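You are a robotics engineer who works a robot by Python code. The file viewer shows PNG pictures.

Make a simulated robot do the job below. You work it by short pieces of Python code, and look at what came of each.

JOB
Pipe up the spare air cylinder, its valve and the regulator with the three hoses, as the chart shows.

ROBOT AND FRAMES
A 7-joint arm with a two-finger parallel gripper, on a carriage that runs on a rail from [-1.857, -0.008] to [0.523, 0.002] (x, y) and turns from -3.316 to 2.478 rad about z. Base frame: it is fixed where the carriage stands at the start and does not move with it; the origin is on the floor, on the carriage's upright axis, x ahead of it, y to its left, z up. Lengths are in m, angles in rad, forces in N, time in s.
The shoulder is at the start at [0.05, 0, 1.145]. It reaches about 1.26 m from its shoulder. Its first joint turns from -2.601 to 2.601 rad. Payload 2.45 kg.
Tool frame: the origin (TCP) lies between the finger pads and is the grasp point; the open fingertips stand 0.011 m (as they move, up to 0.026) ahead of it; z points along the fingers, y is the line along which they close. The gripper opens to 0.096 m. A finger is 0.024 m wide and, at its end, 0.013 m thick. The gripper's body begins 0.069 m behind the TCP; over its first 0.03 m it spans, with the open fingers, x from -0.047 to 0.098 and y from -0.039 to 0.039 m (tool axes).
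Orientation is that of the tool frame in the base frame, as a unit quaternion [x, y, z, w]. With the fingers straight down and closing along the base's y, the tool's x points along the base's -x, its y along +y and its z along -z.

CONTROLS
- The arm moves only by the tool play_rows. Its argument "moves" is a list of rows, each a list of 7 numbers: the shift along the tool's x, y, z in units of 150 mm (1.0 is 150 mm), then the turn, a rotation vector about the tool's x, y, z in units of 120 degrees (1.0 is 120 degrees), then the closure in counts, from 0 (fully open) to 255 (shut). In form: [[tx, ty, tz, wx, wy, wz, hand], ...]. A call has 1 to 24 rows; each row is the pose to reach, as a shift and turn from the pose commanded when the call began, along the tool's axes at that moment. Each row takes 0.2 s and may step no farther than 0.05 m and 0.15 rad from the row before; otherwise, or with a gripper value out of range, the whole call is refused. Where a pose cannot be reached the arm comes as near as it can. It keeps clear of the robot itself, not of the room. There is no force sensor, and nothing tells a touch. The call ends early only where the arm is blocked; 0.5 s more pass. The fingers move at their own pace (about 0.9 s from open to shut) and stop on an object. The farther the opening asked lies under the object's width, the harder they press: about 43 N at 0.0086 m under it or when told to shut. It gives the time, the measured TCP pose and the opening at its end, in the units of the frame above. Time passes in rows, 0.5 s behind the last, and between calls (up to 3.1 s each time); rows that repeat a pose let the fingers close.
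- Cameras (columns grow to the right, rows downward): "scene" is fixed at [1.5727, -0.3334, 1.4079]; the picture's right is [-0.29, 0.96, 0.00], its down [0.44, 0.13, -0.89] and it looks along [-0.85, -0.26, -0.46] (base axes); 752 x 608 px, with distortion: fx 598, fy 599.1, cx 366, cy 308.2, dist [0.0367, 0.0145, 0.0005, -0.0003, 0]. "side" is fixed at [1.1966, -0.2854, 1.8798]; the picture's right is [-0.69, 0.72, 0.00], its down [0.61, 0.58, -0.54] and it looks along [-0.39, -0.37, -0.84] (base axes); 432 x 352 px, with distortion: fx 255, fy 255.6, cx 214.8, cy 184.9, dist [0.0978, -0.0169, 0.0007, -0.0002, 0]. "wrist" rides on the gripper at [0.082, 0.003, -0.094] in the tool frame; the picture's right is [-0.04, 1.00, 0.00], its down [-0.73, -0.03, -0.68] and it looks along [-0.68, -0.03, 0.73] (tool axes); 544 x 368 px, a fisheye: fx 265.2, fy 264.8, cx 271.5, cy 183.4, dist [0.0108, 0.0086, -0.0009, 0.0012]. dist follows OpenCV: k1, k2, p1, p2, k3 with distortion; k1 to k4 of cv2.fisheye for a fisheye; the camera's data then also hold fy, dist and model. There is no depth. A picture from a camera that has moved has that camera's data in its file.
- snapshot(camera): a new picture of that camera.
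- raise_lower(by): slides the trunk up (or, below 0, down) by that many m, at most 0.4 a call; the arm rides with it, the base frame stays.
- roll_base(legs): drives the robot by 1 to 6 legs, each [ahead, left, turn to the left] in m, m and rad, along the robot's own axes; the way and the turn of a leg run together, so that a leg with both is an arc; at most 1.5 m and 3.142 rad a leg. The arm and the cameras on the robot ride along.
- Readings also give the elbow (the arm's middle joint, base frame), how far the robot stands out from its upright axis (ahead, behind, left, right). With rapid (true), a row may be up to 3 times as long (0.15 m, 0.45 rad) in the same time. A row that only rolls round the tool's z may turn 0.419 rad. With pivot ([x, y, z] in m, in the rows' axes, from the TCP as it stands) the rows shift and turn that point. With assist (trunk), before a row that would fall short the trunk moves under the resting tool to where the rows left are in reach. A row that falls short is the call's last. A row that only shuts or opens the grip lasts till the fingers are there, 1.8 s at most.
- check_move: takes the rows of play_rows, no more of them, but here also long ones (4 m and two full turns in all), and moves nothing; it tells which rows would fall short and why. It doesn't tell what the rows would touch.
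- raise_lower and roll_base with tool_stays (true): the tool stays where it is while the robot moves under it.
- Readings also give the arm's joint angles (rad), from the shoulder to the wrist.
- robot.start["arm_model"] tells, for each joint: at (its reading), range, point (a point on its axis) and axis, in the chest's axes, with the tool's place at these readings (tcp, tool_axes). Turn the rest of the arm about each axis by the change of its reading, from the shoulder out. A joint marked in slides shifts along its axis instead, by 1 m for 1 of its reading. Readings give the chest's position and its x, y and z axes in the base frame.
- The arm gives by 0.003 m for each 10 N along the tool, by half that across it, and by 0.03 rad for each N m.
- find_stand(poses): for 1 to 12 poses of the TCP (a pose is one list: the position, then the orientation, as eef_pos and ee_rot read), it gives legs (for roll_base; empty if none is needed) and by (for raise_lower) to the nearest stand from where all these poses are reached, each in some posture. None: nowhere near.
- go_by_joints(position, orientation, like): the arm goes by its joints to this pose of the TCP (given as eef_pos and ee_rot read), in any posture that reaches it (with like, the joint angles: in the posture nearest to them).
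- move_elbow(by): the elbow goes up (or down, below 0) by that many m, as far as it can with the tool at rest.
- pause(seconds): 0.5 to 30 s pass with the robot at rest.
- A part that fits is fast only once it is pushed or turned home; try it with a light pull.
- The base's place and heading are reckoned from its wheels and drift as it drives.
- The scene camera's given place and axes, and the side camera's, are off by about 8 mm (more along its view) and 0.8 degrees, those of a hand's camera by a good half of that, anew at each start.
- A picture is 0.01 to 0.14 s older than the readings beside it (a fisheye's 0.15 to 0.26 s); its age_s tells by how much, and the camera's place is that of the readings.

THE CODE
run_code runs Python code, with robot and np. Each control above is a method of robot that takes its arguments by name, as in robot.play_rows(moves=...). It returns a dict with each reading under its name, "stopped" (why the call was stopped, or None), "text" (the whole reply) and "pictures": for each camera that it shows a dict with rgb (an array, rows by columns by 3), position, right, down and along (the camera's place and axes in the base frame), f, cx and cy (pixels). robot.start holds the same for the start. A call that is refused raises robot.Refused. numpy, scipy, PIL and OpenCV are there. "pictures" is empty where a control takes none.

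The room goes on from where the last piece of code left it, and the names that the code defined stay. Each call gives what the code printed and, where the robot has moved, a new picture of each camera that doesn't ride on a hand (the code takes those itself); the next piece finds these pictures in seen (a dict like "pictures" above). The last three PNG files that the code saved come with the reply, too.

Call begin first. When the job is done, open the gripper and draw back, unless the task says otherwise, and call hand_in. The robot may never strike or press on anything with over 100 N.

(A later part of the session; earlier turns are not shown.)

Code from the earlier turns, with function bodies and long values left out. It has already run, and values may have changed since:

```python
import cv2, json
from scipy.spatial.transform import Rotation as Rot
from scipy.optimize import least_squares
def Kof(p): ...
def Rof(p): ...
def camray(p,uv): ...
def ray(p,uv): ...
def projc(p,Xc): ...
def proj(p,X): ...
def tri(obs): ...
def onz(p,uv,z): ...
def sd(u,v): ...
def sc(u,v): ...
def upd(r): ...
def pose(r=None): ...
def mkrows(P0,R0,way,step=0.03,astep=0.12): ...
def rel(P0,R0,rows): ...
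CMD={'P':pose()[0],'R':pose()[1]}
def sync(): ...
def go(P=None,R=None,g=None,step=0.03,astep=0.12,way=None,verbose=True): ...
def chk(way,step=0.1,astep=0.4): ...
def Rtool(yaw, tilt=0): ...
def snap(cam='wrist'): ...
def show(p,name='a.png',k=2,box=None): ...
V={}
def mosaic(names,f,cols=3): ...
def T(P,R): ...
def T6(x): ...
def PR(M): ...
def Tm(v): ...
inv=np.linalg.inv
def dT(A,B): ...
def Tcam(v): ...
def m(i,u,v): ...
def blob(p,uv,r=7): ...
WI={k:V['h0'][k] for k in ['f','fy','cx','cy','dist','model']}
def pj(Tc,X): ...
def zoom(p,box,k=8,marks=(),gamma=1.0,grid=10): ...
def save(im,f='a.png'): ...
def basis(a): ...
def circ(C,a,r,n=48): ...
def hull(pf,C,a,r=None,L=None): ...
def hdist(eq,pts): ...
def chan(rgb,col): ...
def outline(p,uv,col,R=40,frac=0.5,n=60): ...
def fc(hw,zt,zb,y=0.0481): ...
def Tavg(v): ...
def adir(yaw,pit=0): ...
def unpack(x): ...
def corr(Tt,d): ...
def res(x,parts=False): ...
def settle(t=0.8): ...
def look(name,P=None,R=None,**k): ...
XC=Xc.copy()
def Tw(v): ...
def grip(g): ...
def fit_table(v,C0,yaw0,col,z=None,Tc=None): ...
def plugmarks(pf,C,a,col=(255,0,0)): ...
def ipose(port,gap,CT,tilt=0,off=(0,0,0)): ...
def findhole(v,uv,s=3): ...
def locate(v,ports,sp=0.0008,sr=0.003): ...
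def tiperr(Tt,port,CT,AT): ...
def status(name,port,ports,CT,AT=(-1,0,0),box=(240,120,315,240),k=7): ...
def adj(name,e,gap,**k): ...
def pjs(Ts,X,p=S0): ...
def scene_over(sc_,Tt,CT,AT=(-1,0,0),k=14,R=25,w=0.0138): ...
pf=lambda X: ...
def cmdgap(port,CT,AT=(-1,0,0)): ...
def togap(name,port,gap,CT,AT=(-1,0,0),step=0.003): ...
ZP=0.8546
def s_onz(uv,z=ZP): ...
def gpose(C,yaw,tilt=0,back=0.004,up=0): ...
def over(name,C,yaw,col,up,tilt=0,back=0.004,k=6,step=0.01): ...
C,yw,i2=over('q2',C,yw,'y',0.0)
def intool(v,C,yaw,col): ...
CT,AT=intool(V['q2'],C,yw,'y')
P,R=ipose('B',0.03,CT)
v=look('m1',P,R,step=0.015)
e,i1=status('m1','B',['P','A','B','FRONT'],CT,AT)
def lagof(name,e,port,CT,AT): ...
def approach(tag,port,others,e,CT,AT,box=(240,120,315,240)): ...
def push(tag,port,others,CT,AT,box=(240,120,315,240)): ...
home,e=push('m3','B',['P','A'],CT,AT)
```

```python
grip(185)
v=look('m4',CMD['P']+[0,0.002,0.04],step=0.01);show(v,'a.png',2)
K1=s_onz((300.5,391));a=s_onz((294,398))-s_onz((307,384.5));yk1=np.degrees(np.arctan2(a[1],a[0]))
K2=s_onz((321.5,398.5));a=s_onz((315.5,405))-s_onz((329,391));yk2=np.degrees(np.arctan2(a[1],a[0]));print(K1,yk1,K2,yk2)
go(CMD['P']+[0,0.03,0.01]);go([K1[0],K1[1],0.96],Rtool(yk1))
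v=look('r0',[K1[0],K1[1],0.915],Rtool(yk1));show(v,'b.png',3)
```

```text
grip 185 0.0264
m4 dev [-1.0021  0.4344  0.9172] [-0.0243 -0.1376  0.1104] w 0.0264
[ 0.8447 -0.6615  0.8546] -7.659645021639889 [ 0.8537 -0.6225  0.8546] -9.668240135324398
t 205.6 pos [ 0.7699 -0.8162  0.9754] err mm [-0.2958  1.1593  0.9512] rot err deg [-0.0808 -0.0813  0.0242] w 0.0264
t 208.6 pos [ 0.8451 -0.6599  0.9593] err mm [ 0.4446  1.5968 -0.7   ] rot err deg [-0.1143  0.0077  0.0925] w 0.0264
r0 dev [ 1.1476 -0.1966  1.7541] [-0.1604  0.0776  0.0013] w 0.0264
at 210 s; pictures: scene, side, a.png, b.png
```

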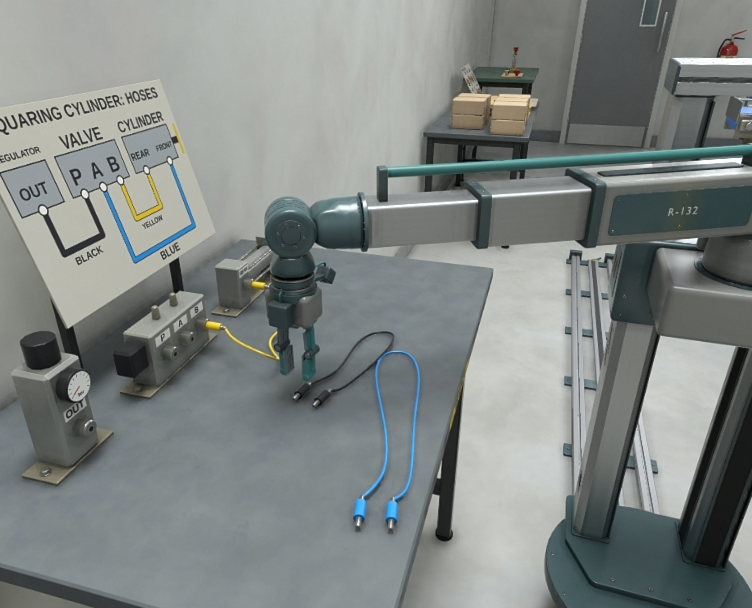

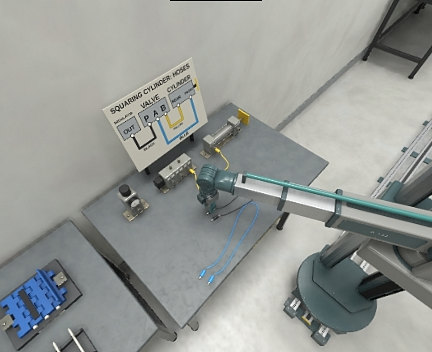

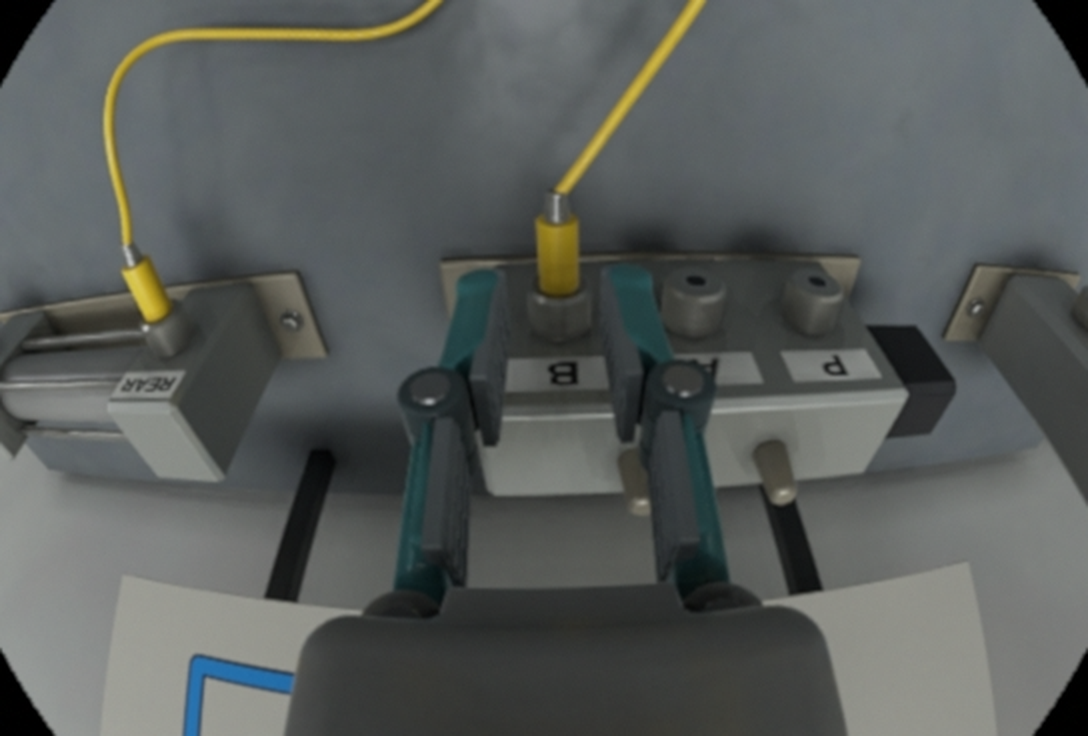

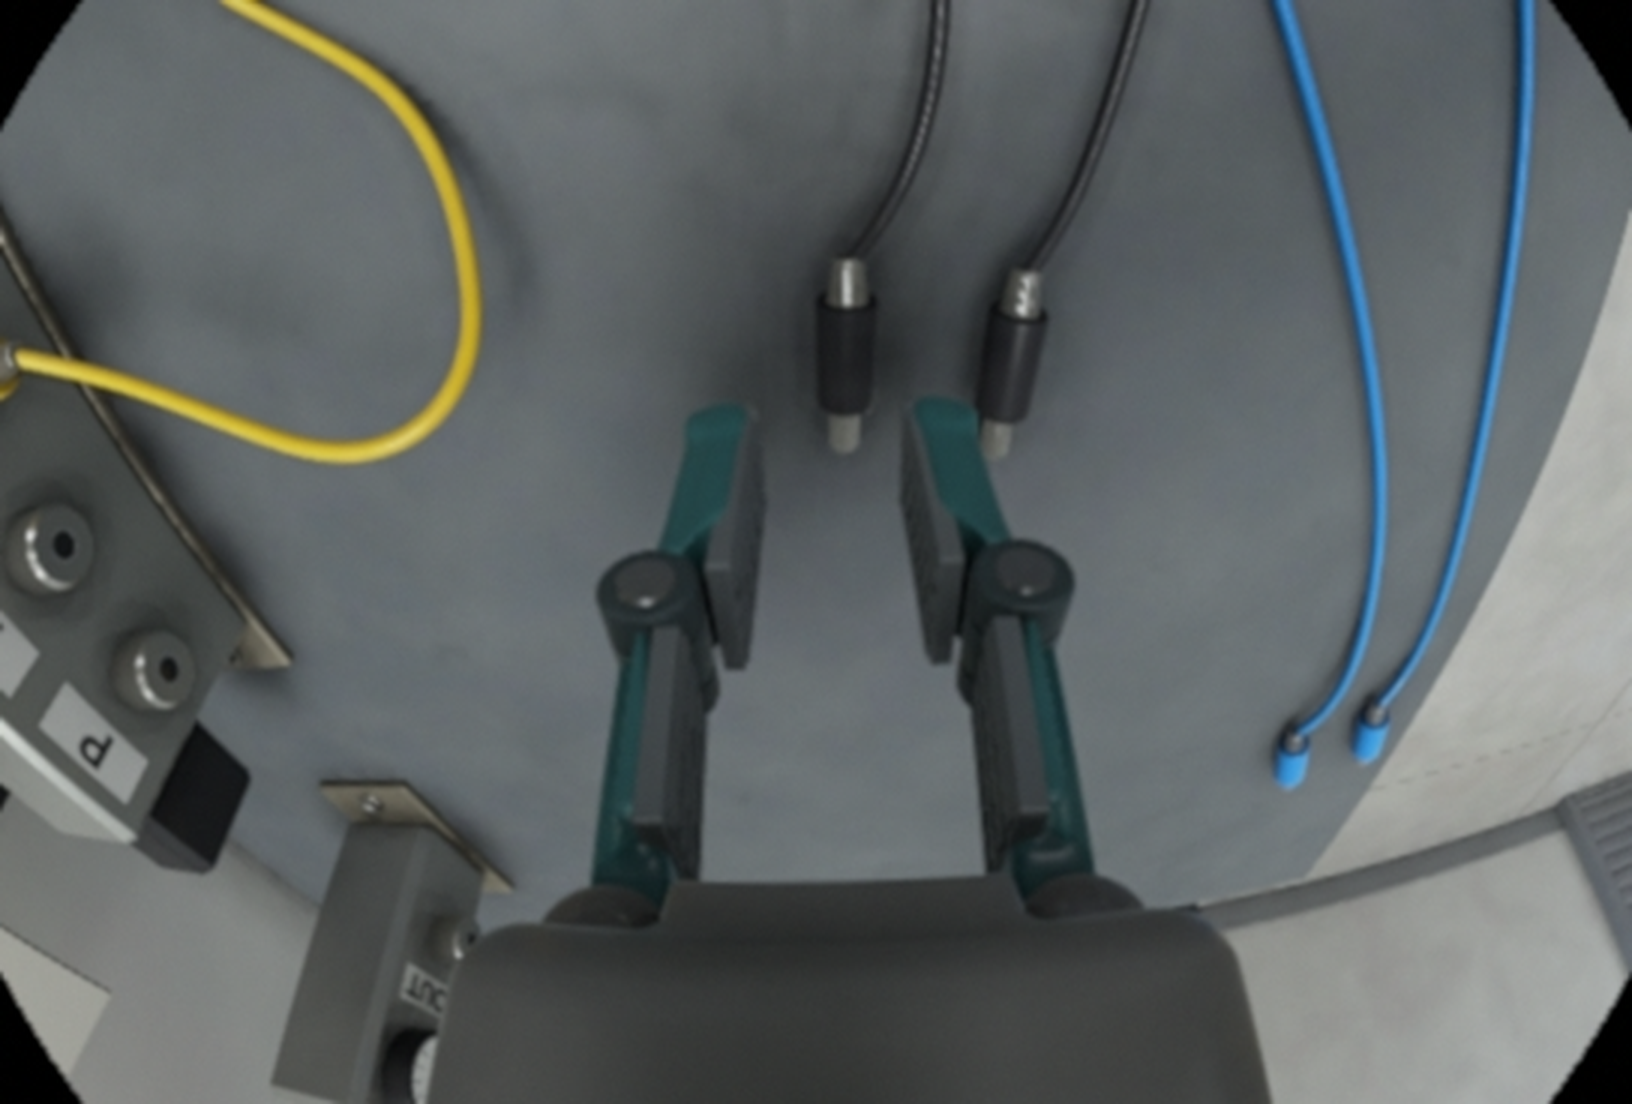

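```python
from scipy.ndimage import map_coordinates
_ft=fit_table
def edgepts(v,Tc,C,yaw,rng):
    g=np.log(cv2.GaussianBlur(v['rgb'].astype(np.float32).mean(2),(0,0),0.6)+10)
    a=adir(yaw);pf=lambda X:pj(Tc,X);poly,eq=hull(pf,C,a)
    poly=np.vstack([poly,poly[:1]]);s=np.r_[0,np.cumsum(np.linalg.norm(np.diff(poly,axis=0),axis=1))]
    t=np.linspace(0,s[-1],70,endpoint=False);q=np.c_[np.interp(t,s,poly[:,0]),np.interp(t,s,poly[:,1])]
    nrm=eq[(q@eq[:,:2].T+eq[:,2]).argmax(1),:2];ax=pf(C+a*0.01)-pf(C);ax/=np.linalg.norm(ax)
    out=[];d=np.arange(-rng,rng+.01,0.1)
    for p_,n_ in zip(q,nrm):
        if n_@ax<-0.3: continue
        pr=map_coordinates(g,(p_[None]+d[:,None]*n_)[:,::-1].T,order=3,mode='nearest',prefilter=False);gr=np.gradient(pr)
        i=gr.argmax()
        if 0<i<len(d)-1 and gr[i]>0.003: out.append(p_+d[i]*n_)
    return np.array(out)
def fit_table(v,C0,yaw0,col,z=None,Tc=None):
    if col!='k': return _ft(v,C0,yaw0,col,z,Tc)
    Tc=Tw(v) if Tc is None else Tc; z=z or ZP;x=np.r_[C0[:2],np.radians(yaw0)]
    for rng in(5,3,2):
        ct=edgepts(v,Tc,np.r_[x[:2],z],x[2],rng)
        o=least_squares(lambda x:hdist(hull(lambda X:pj(Tc,X),np.r_[x[:2],z],adir(x[2]))[1],ct),x,x_scale=[.001,.001,.02],loss='soft_l1',f_scale=0.4);x=o.x
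    return np.r_[x[:2],z],np.degrees(x[2]),ct,np.sqrt(np.mean(o.fun**2))
def w_onz(v,uv,z=ZP):
    Tc=Tw(v);d=Tc[:3,:3]@camray(WI,uv)[0];return Tc[:3,3]+d*(z-Tc[2,3])/d[2]
v=V['r0']
K1,yk1,c1,e1=fit_table(v,w_onz(v,(846/3,352/3)),-10,'k');K2,yk2,c2,e2=fit_table(v,w_onz(v,(1013/3,360/3)),-12,'k');print(K1,yk1,e1,K2,yk2,e2)
pf=lambda X:pj(Tw(v),X)
save(zoom(v,(255,75,365,165),9,[(c1,(0,255,0)),(c2,(0,255,0))]+plugmarks(pf,K1,adir(np.radians(yk1)))+plugmarks(pf,K2,adir(np.radians(yk2))),0.7),'b.png')
C,yw,i1=over('r1',K1,yk1,'k',0.018)
save(i1)
```

```text
[ 0.8437 -0.6579  0.8546] -9.835365927483137 0.7582950275375019 [ 0.8519 -0.621   0.8546] -11.909363886961014 0.5470187886145234
r1 dev [-0.8393  0.4112  1.6115] [-0.1461  0.1973  0.1465] w 0.0264
  plug [ 0.8428 -0.6566  0.8546] -9.1 rms 1.18 in tool mm [-3.8901  0.9709 41.1974]
at 212 s; pictures: scene, side, b.png, a.png
```

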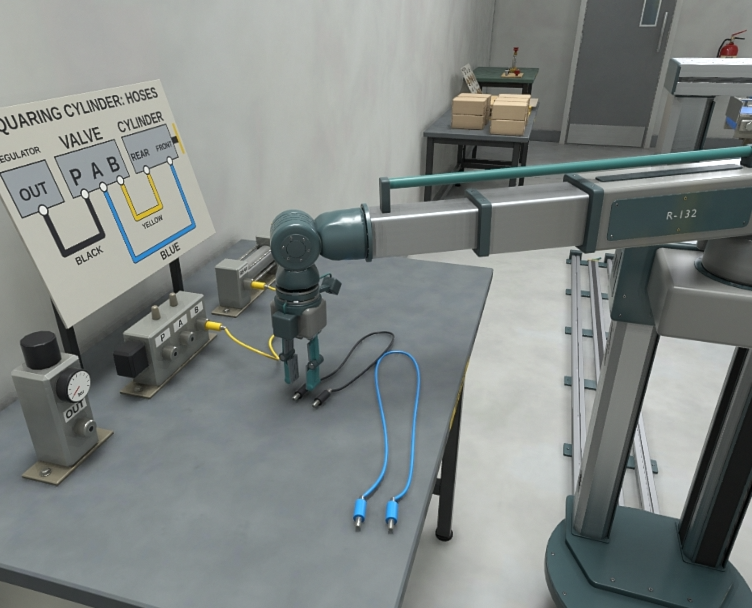

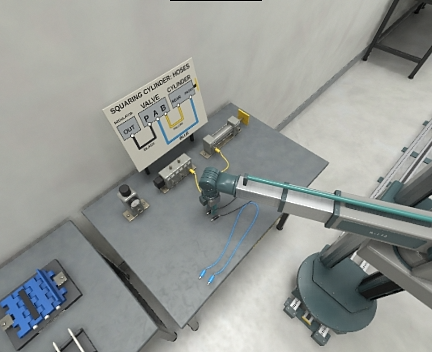

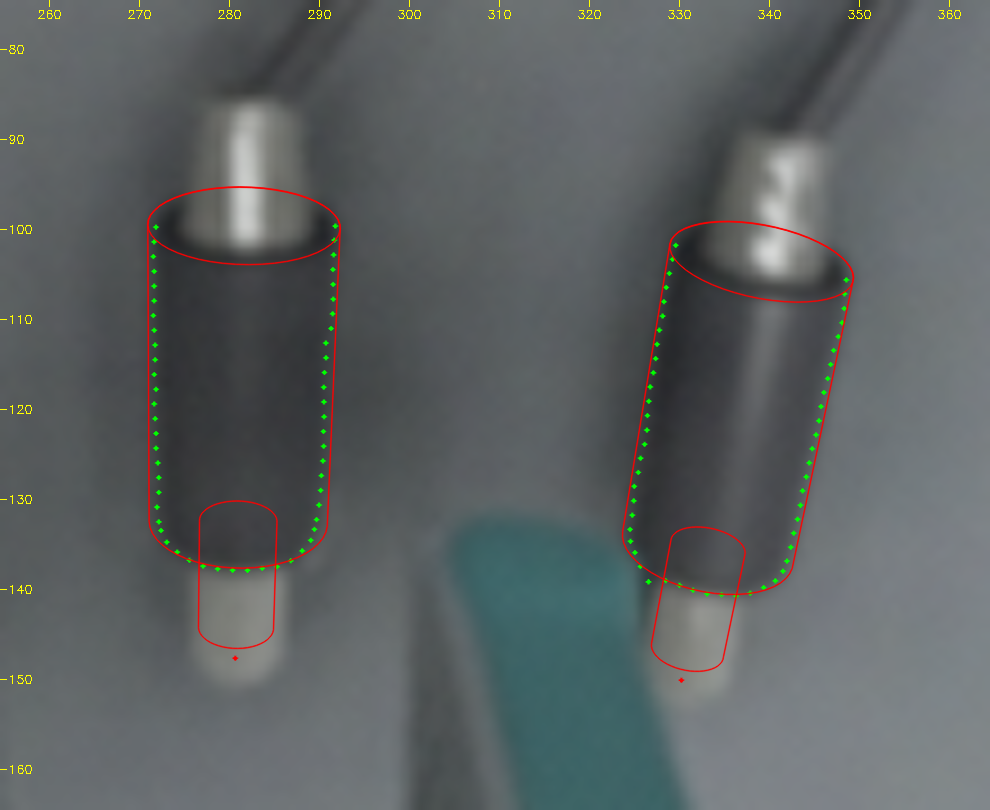

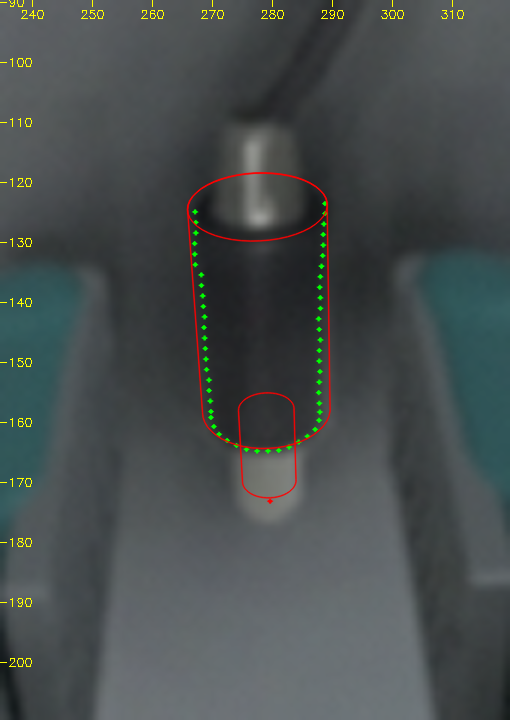

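```python
C,yw,i1=over('r2',(C+K1)/2,-9.6,'k',-0.0005)
CT,AT=intool(V['r2'],C,yw,'k');print(CT,AT)
save(i1)
```

```text
r2 dev [-1.0492 -1.0851  1.0974] [-0.2157  0.1501 -0.092 ] w 0.0264
  plug [ 0.8429 -0.657   0.8546] -6.2 rms 1.28 in tool mm [-4.5133  1.5396 22.1825]
[-0.004   0.      0.0216] [-1.      0.     -0.0011]
at 214 s; pictures: scene, side, a.png
```

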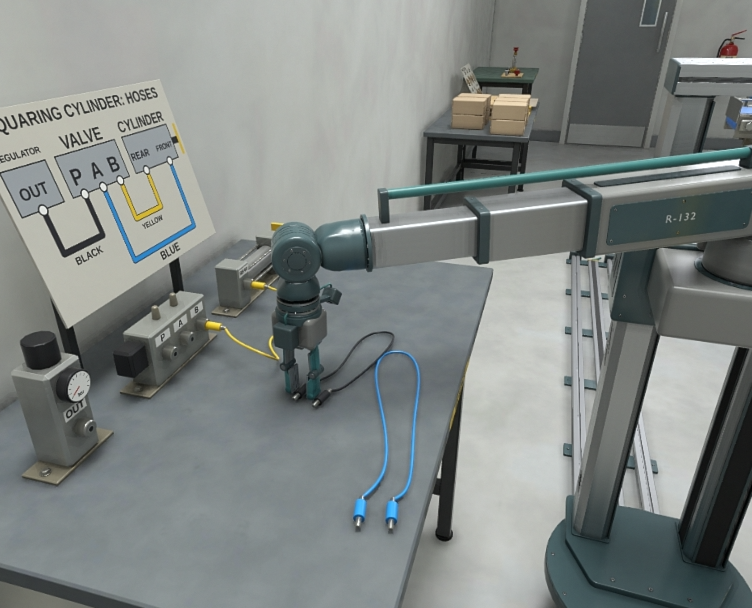

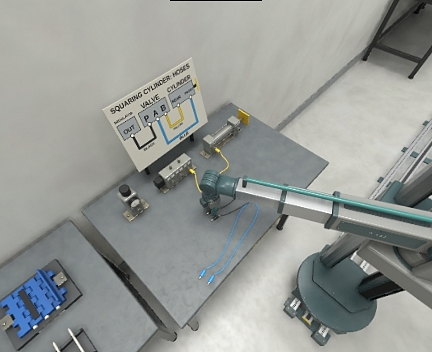

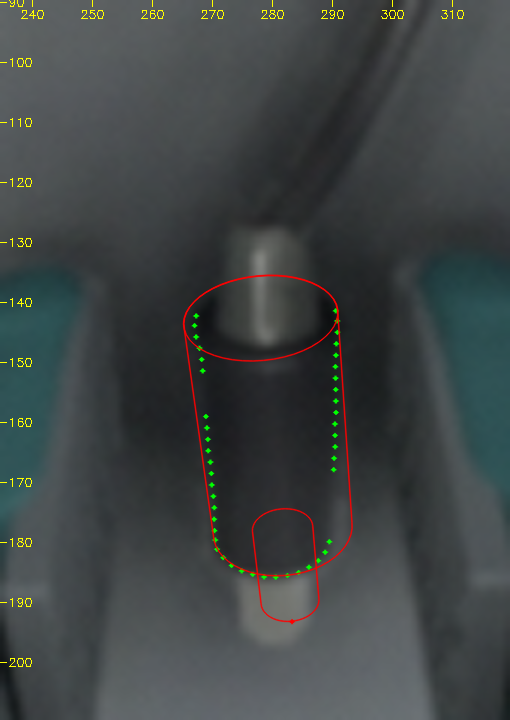

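```python
grip(255)
look('r3',CMD['P']+[0,0,0.03],step=0.01)
go(way=[([0.855,-0.67,0.95],Rtool(-20),255),([0.885,-0.75,0.95],Rtool(-70),255),([0.88,-0.785,0.94],Rtool(-90),255)],step=0.02)
P,R=ipose('P',0.03,CT)
v=look('n1',P,R,step=0.015);show(v,'b.png',2)
e,i1=status('n1','P',['P','A','OUT'],CT,AT)
save(np.hstack([zoom(V[n],(240,120,315,240),7,plugmarks(lambda X:pj(XC,X),CT,AT),0.65) for n in['r2','r3']]+[i1]))
```

```text
grip 255 0.0139
r3 dev [-0.5437 -0.5367  0.3594] [-0.2006  0.1742 -0.1106] w 0.0138
t 220.7 pos [ 0.8794 -0.7846  0.9402] err mm [-0.6  0.4  0.2] rot err deg [0.     0.     0.1621] w 0.0142
n1 dev [ 0.0079  0.1219 -0.4803] [ 0.05    0.0208 -0.1643] w 0.0137
n1 tip side/gap/up mm [-0.7223 29.7554  0.1484] | by readings [-0.0855 30.1409 -0.4776] | cmd [ 0.    30.     0.029] res px [-0.    0.09 -0.03 -0.03 -0.01 -0.02] ax [ 0.0019 -1.      0.0008]
at 222 s; pictures: scene, side, b.png, a.png
```

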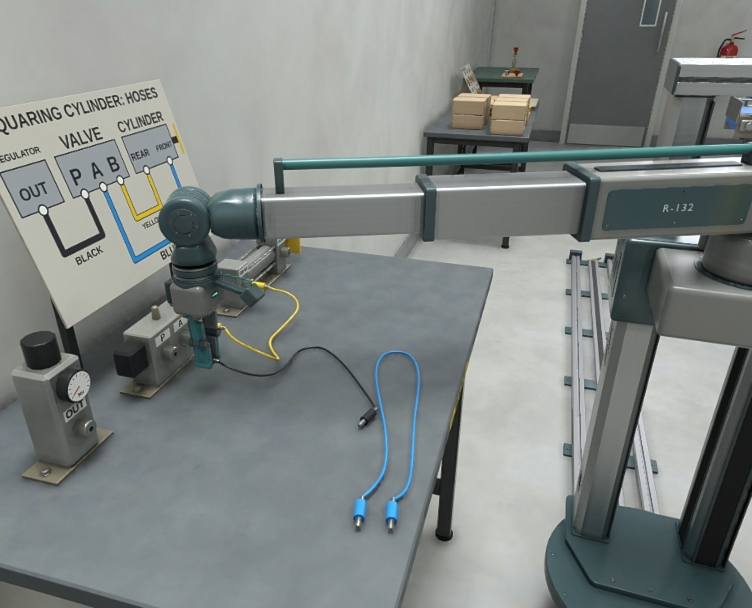

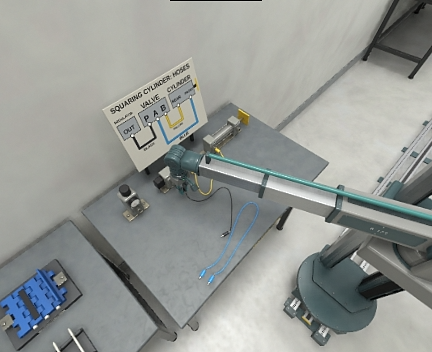

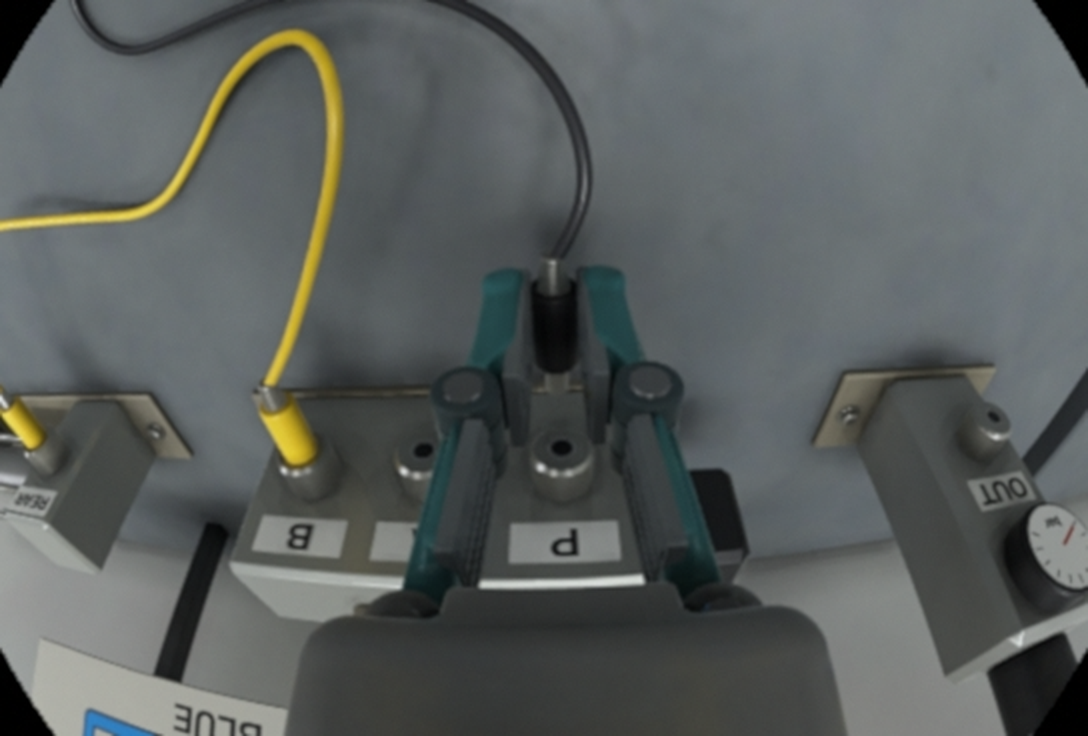

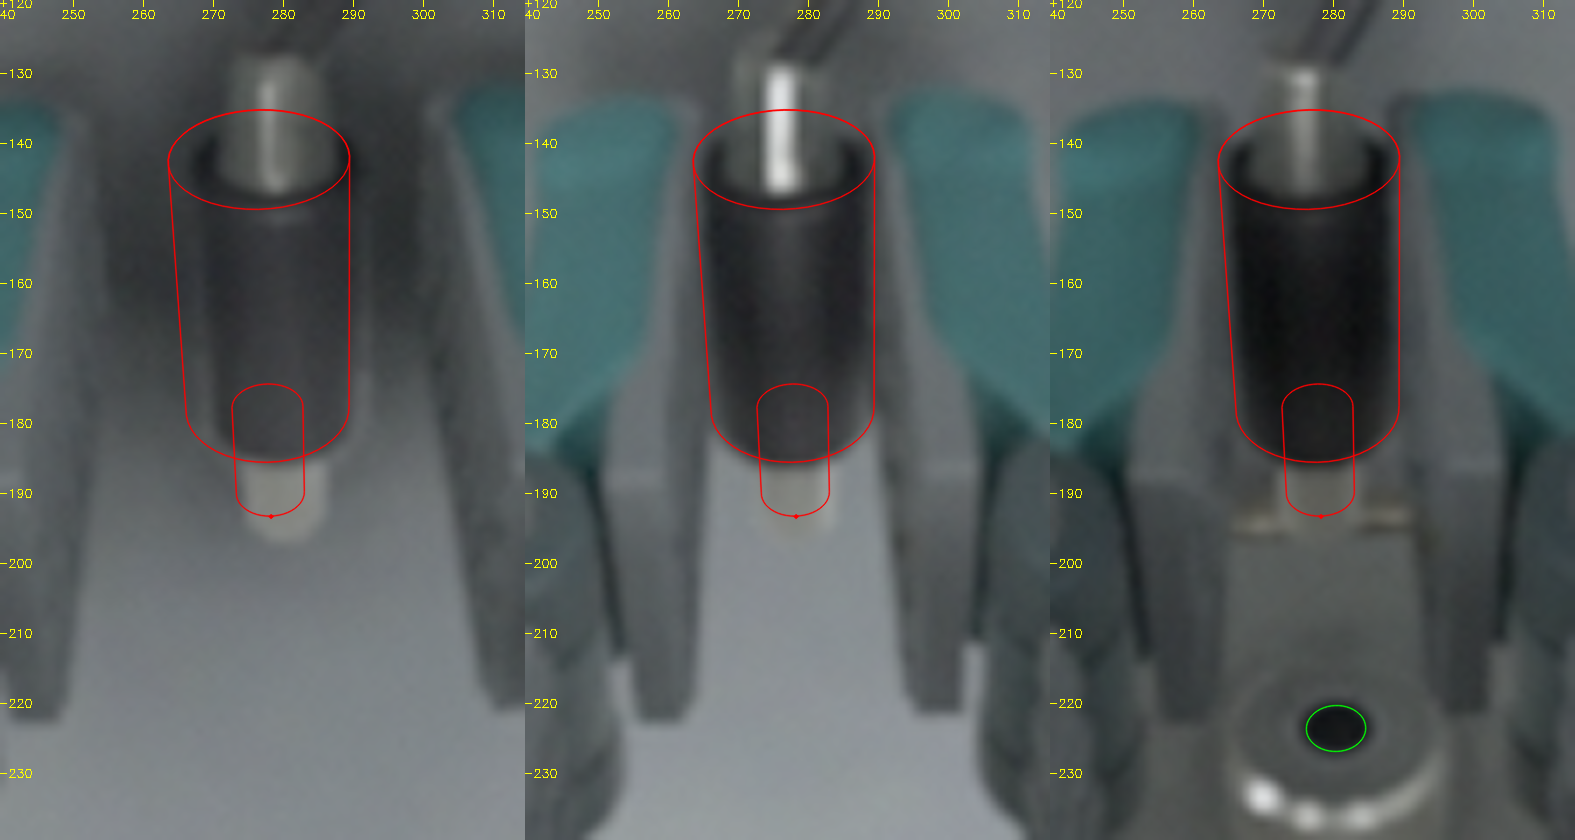

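```python
CT=CT+[-0.0005,0,0]
e=approach('n2','P',['A','OUT'],e,CT,AT)
import shutil;shutil.copy('a.png','b.png')
if e[1]<-0.0015: home,e=push('n3','P',['A','OUT'],CT,AT)
```

```text
n2a dev [-0.4242 -0.0626 -1.6336] [ 0.0287 -0.0366 -0.1251] w 0.0137
n2a tip side/gap/up mm [ 0.4069  9.566  -1.1271] | by readings [ 0.1003  9.6951 -1.7385] | cmd [ 0.5778  9.7446 -0.0897] res px [-0.07 -0.05  0.   -0.03  0.08  0.1 ] ax [ 0.0033 -1.      0.001 ]
n2b dev [ 1.1929 -0.8338 -1.2675] [ 0.0357  0.0193 -0.1265] w 0.0137
n2b tip side/gap/up mm [ 0.3191  2.4015 -0.1499] | by readings [ 1.4475  2.3522 -0.7001] | cmd [0.3337 3.1787 0.5865] res px [-0.07  0.02  0.01  0.01] ax [ 0.0026 -1.      0.0007]
n2c dev [ 0.1025  0.3115 -0.6219] [ 0.2664 -0.001  -0.0771] w 0.0137
n2c tip side/gap/up mm [ 0.1009 -2.1633  0.4156] | by readings [ 0.2062 -1.811  -0.0874] | cmd [ 0.1422 -2.2228  0.6765] res px [-0.01  0.02  0.01  0.02] ax [ 0.0036 -1.     -0.0032]
lag 5.949997309615722e-05
n30 dev [-0.7446  1.8155 -0.1061] [ 0.2195 -0.0247 -0.2723] w 0.0137
n30 tip side/gap/up mm [ 0.0418 -6.2502  0.3199] | by readings [-0.7283 -6.0973  0.4534] | cmd [ 0.1422 -8.      0.6765] res px [ 0.04  0.04 -0.   -0.05] ax [ 0.0026 -1.     -0.0027]
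   lag 1.7
n31 dev [ 0.9825  4.8804 -0.7947] [ 0.5144 -0.0225 -0.1558] w 0.0137
n31 tip side/gap/up mm [ 0.143  -7.3324  0.3484] | by readings [ 1.0769 -6.9295 -0.3919] | cmd [  0.1422 -12.       0.6765] res px [-0.05  0.06 -0.   -0.01] ax [ 0.0028 -1.     -0.0075]
   lag 4.7
n32 dev [ 0.3741  5.9341 -0.4038] [ 0.9029  0.0096 -0.1387] w 0.0137
n32 tip side/gap/up mm [ 0.1347 -8.7079  0.189 ] | by readings [ 0.4719 -8.7234 -0.2067] | cmd [  0.1422 -15.       0.6765] res px [-0.03  0.02  0.02 -0.01] ax [ 0.0032 -0.9999 -0.0145]
   lag 6.3
n33 dev [ 0.2368  3.5466 -0.8472] [ 0.6761  0.1157 -0.2429] w 0.0137
n33 tip side/gap/up mm [  0.0739 -12.8845   0.1209] | by readings [  0.2258 -13.6969  -0.5303] | cmd [  0.1422 -17.5      0.6765] res px [-0.05  0.    0.08 -0.02] ax [ 0.0025 -0.9999 -0.0108]
   lag 4.6
n34 dev [ 0.5559  5.4435 -1.0347] [ 0.7764  0.0089 -0.1469] w 0.0137
n34 tip side/gap/up mm [  0.047  -13.0317  -0.0693] | by readings [  0.6468 -13.7637  -0.7707] | cmd [  0.1422 -19.5      0.6765] res px [-0.07  0.01  0.06 -0.02] ax [ 0.0041 -0.9999 -0.0125]
   lag 6.5
n3n dev [ 0.3258 -0.8125 -1.0504] [ 0.2558 -0.077  -0.0559] w 0.0137
n3n tip side/gap/up mm [  0.0148 -13.0644  -0.0078] | by readings [  0.4636 -13.7493  -0.51  ] | cmd [  0.1422 -13.0317   0.6765] res px [-0.06 -0.    0.06 -0.01] ax [ 0.0051 -1.     -0.0034]
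n3p dev [ 0.5528 -3.3241 -1.0285] [-0.0573 -0.1713 -0.1193] w 0.0137
n3p tip side/gap/up mm [  0.0639 -12.9271   0.1483] | by readings [  0.6784 -13.3806  -0.321 ] | cmd [  0.1422 -10.0317   0.6765] res px [-0.06  0.03  0.04 -0.04] ax [ 0.0047 -1.      0.0021]
HOME -0.013031701126414616 under pull -0.012927103174981157
n3r dev [ 0.6046 -0.741  -0.8369] [ 0.0961 -0.049  -0.1197] w 0.0137
at 239 s; pictures: scene, side, b.png, a.png
```

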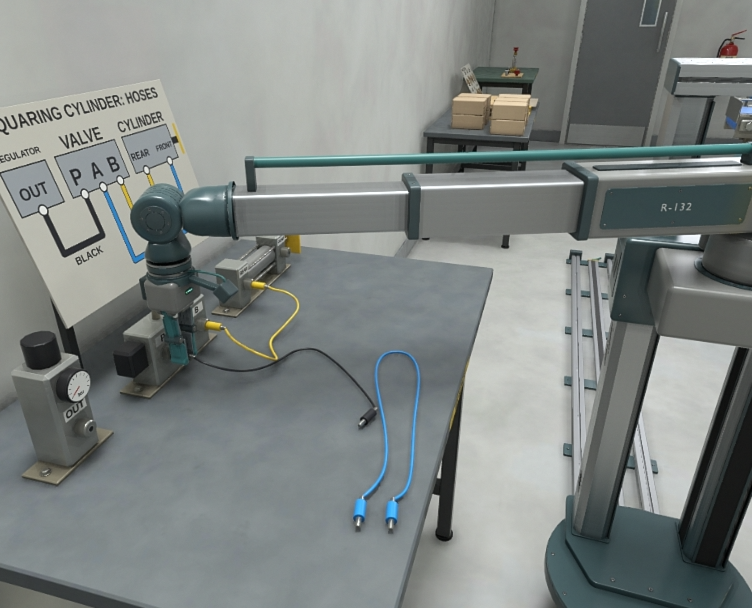

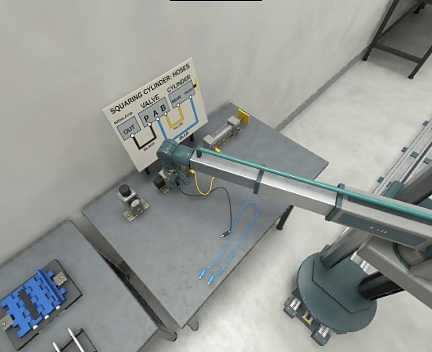

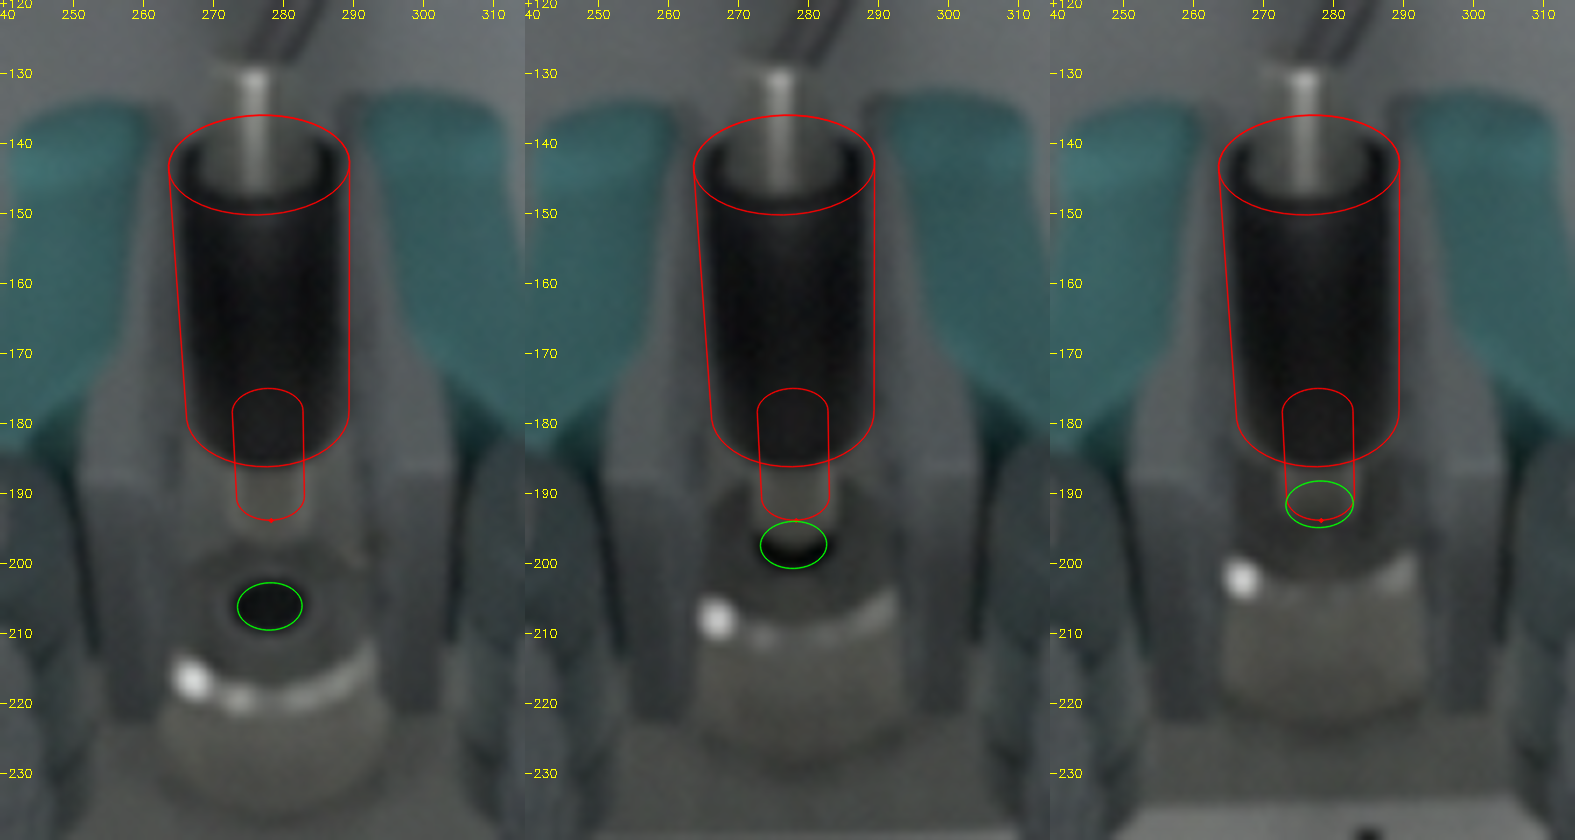

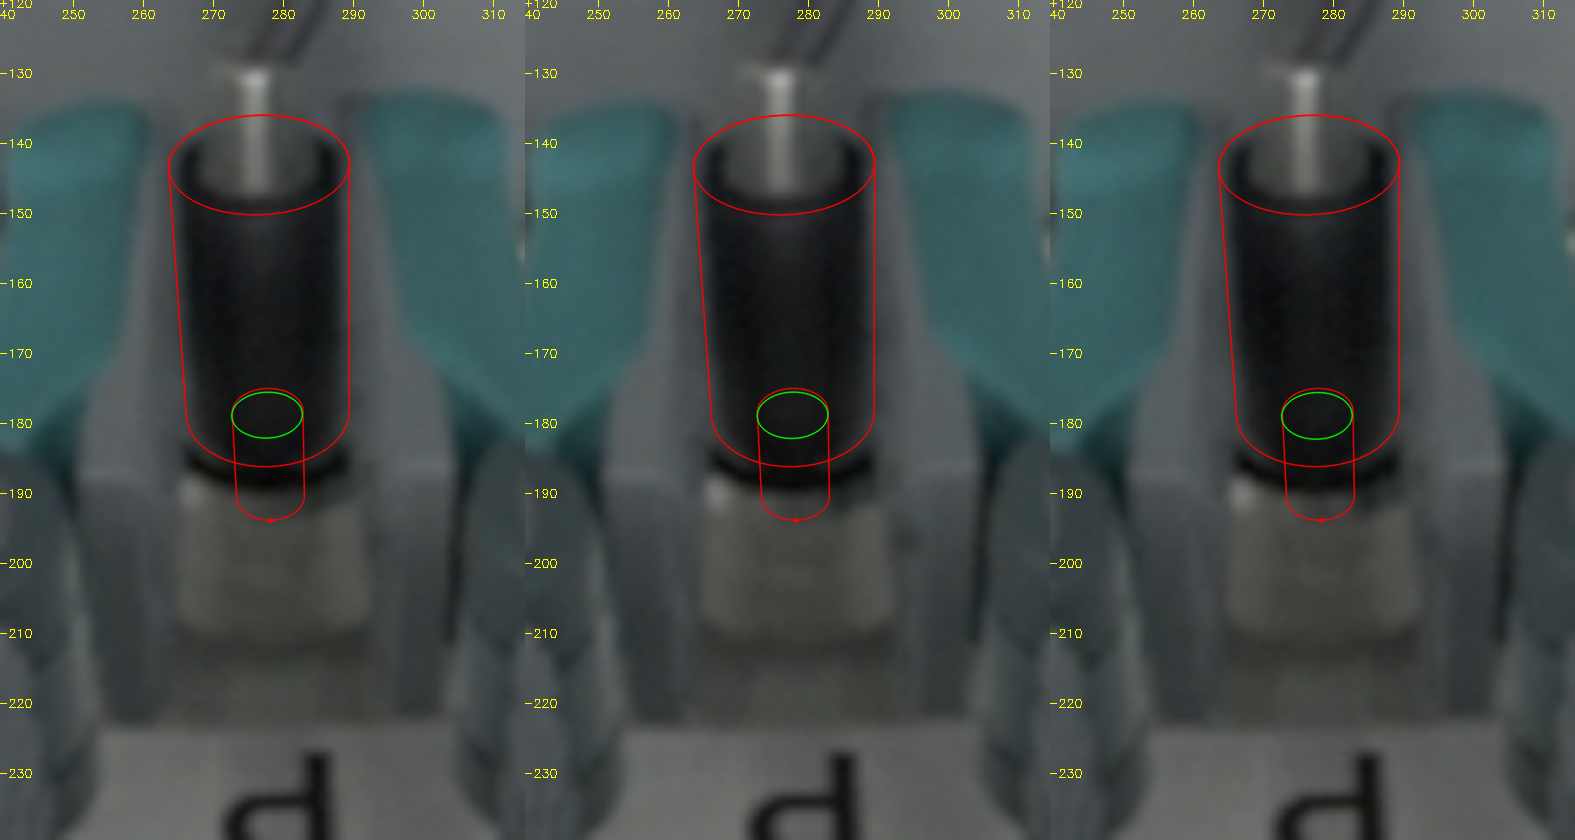

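```python
grip(185)
v=look('n4',CMD['P']+[0,0.002,0.04],step=0.01);show(v,'a.png',2)
K2=s_onz((368.5,416));a=s_onz((361,426))-s_onz((376,407));yk2=np.degrees(np.arctan2(a[1],a[0]));print(K2,yk2)
go(CMD['P']+[0,0.03,0.01]);go([K2[0],K2[1],0.96],Rtool(yk2))
v=look('s0',[K2[0],K2[1],0.915],Rtool(yk2));show(v,'b.png',3)
# regulator clearance
print(tri([(dict(V[n],position=Tw(V[n])[:3,3]),uv) for n,uv in [('reg_a',(313,239)),('reg_d',(330,266)),('val_e',(514,201))]]))
```

```text
grip 185 0.0261
n4 dev [0.2812 0.4435 0.8457] [ 0.1782 -0.0545 -0.1424] w 0.0261
[ 0.8742 -0.5399  0.8546] -9.13260203918622
t 243.6 pos [ 0.872  -0.8126  0.9744] err mm [ 0.836   1.5013 -0.4903] rot err deg [ 0.0813 -0.0808 -0.1379] w 0.0261
t 246.5 pos [ 0.8759 -0.5405  0.9587] err mm [ 1.7284 -0.6477 -1.3   ] rot err deg [-0.2284  0.0182  0.0716] w 0.0261
s0 dev [-1.2953  0.0934  1.1356] [-0.1715  0.0258 -0.087 ] w 0.0261
(array([ 1.0658, -0.8646,  0.968 ]), [array([0.5, 1.7]), array([ 0.4, -0. ]), array([-0.9, -1. ])])
at 248 s; pictures: scene, side, a.png, b.png
```

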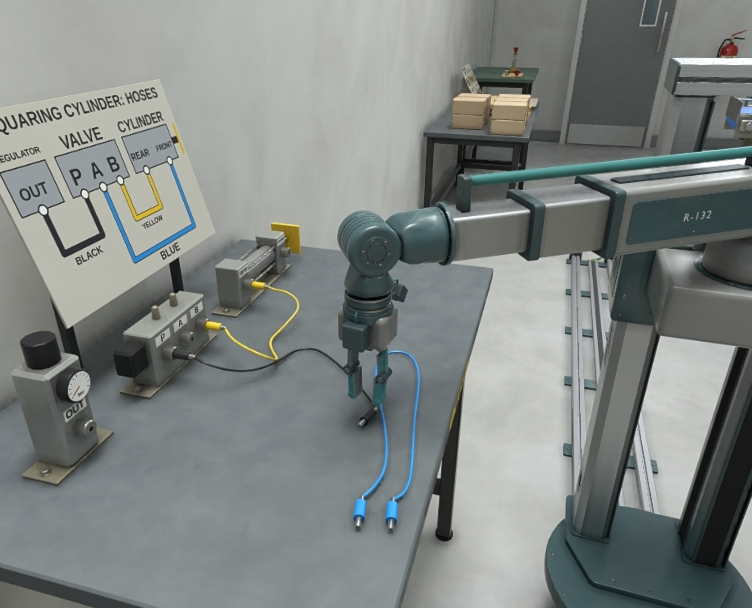

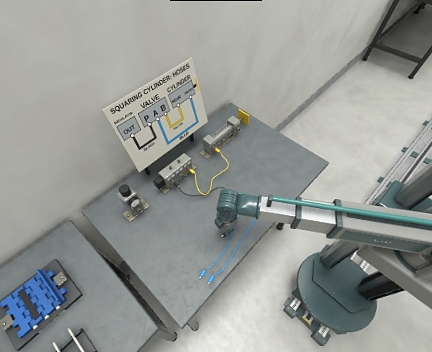

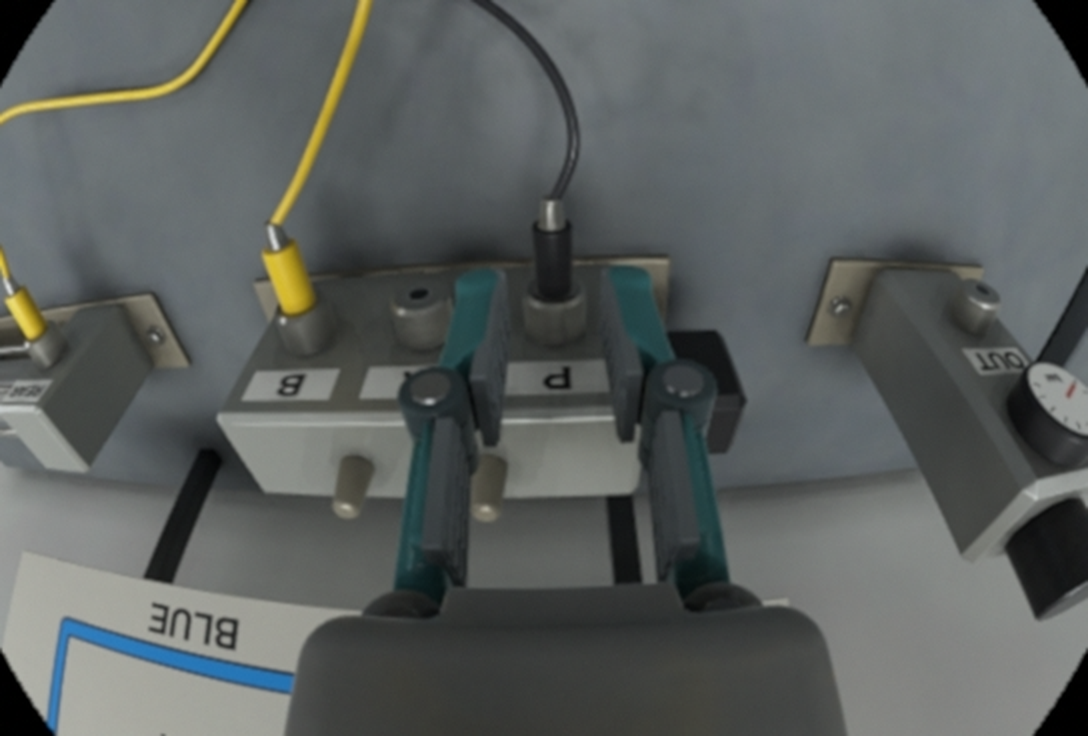

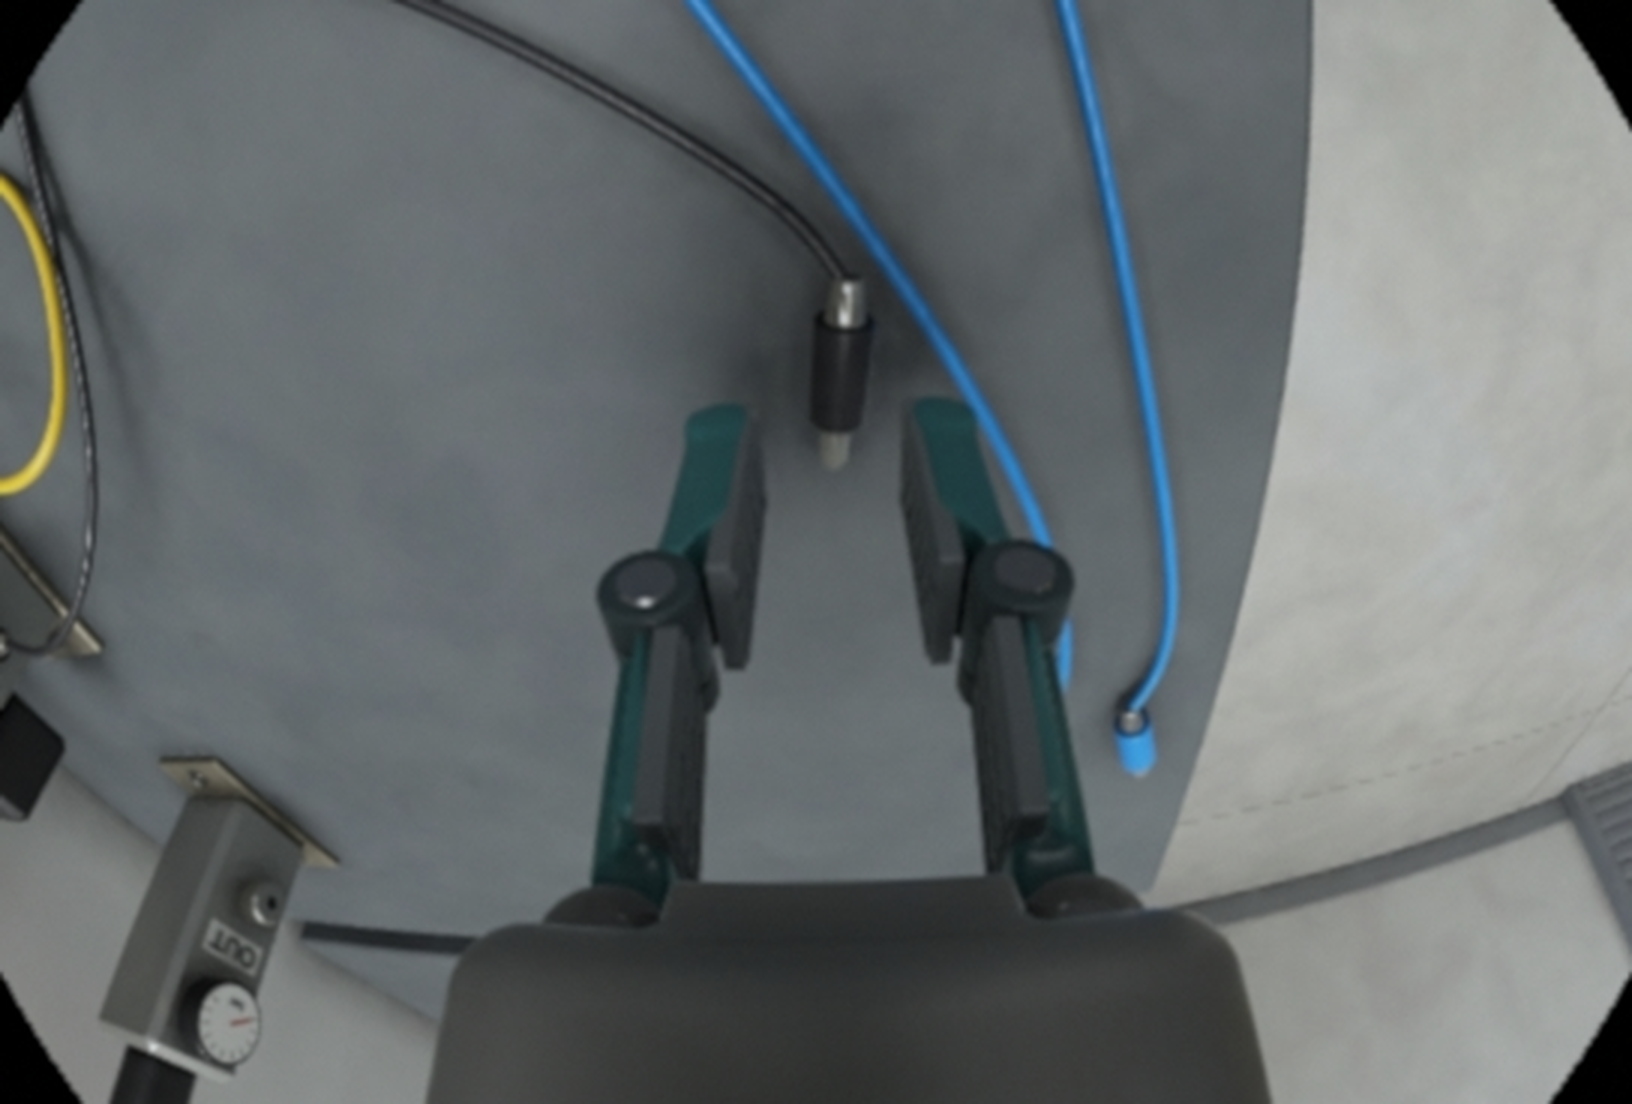

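```python
v=V['s0']
K2,yk2,c2,e2=fit_table(v,w_onz(v,(841/3,370/3)),-13,'k');print(K2,yk2,e2)
grip(198)
C,yw,i1=over('s1',K2,yk2,'k',0.015,back=-0.006)
C=(C+K2)/2
C_,yw_,i2=over('s2',C,yk2,'k',0.0017,back=-0.006)
save(np.hstack([i1,i2]));show(V['s2'],'b.png',2)
```

```text
[ 0.875  -0.538   0.8546] -14.767422842104542 0.9286812008579365
grip 198 0.0211
s1 dev [-0.9714 -0.2845  1.5833] [-0.2787  0.0646  0.2086] w 0.0211
  plug [ 0.8763 -0.5383  0.8546] -14.4 rms 1.05 in tool mm [ 3.8334  0.7509 38.1795]
s2 dev [ 0.0992 -0.3351 -0.4838] [-0.2827  0.115   0.1733] w 0.0211
  plug [ 0.8762 -0.5371  0.8546] -12.4 rms 0.84 in tool mm [ 5.835   1.6049 22.8121]
at 253 s; pictures: scene, side, a.png, b.png
```

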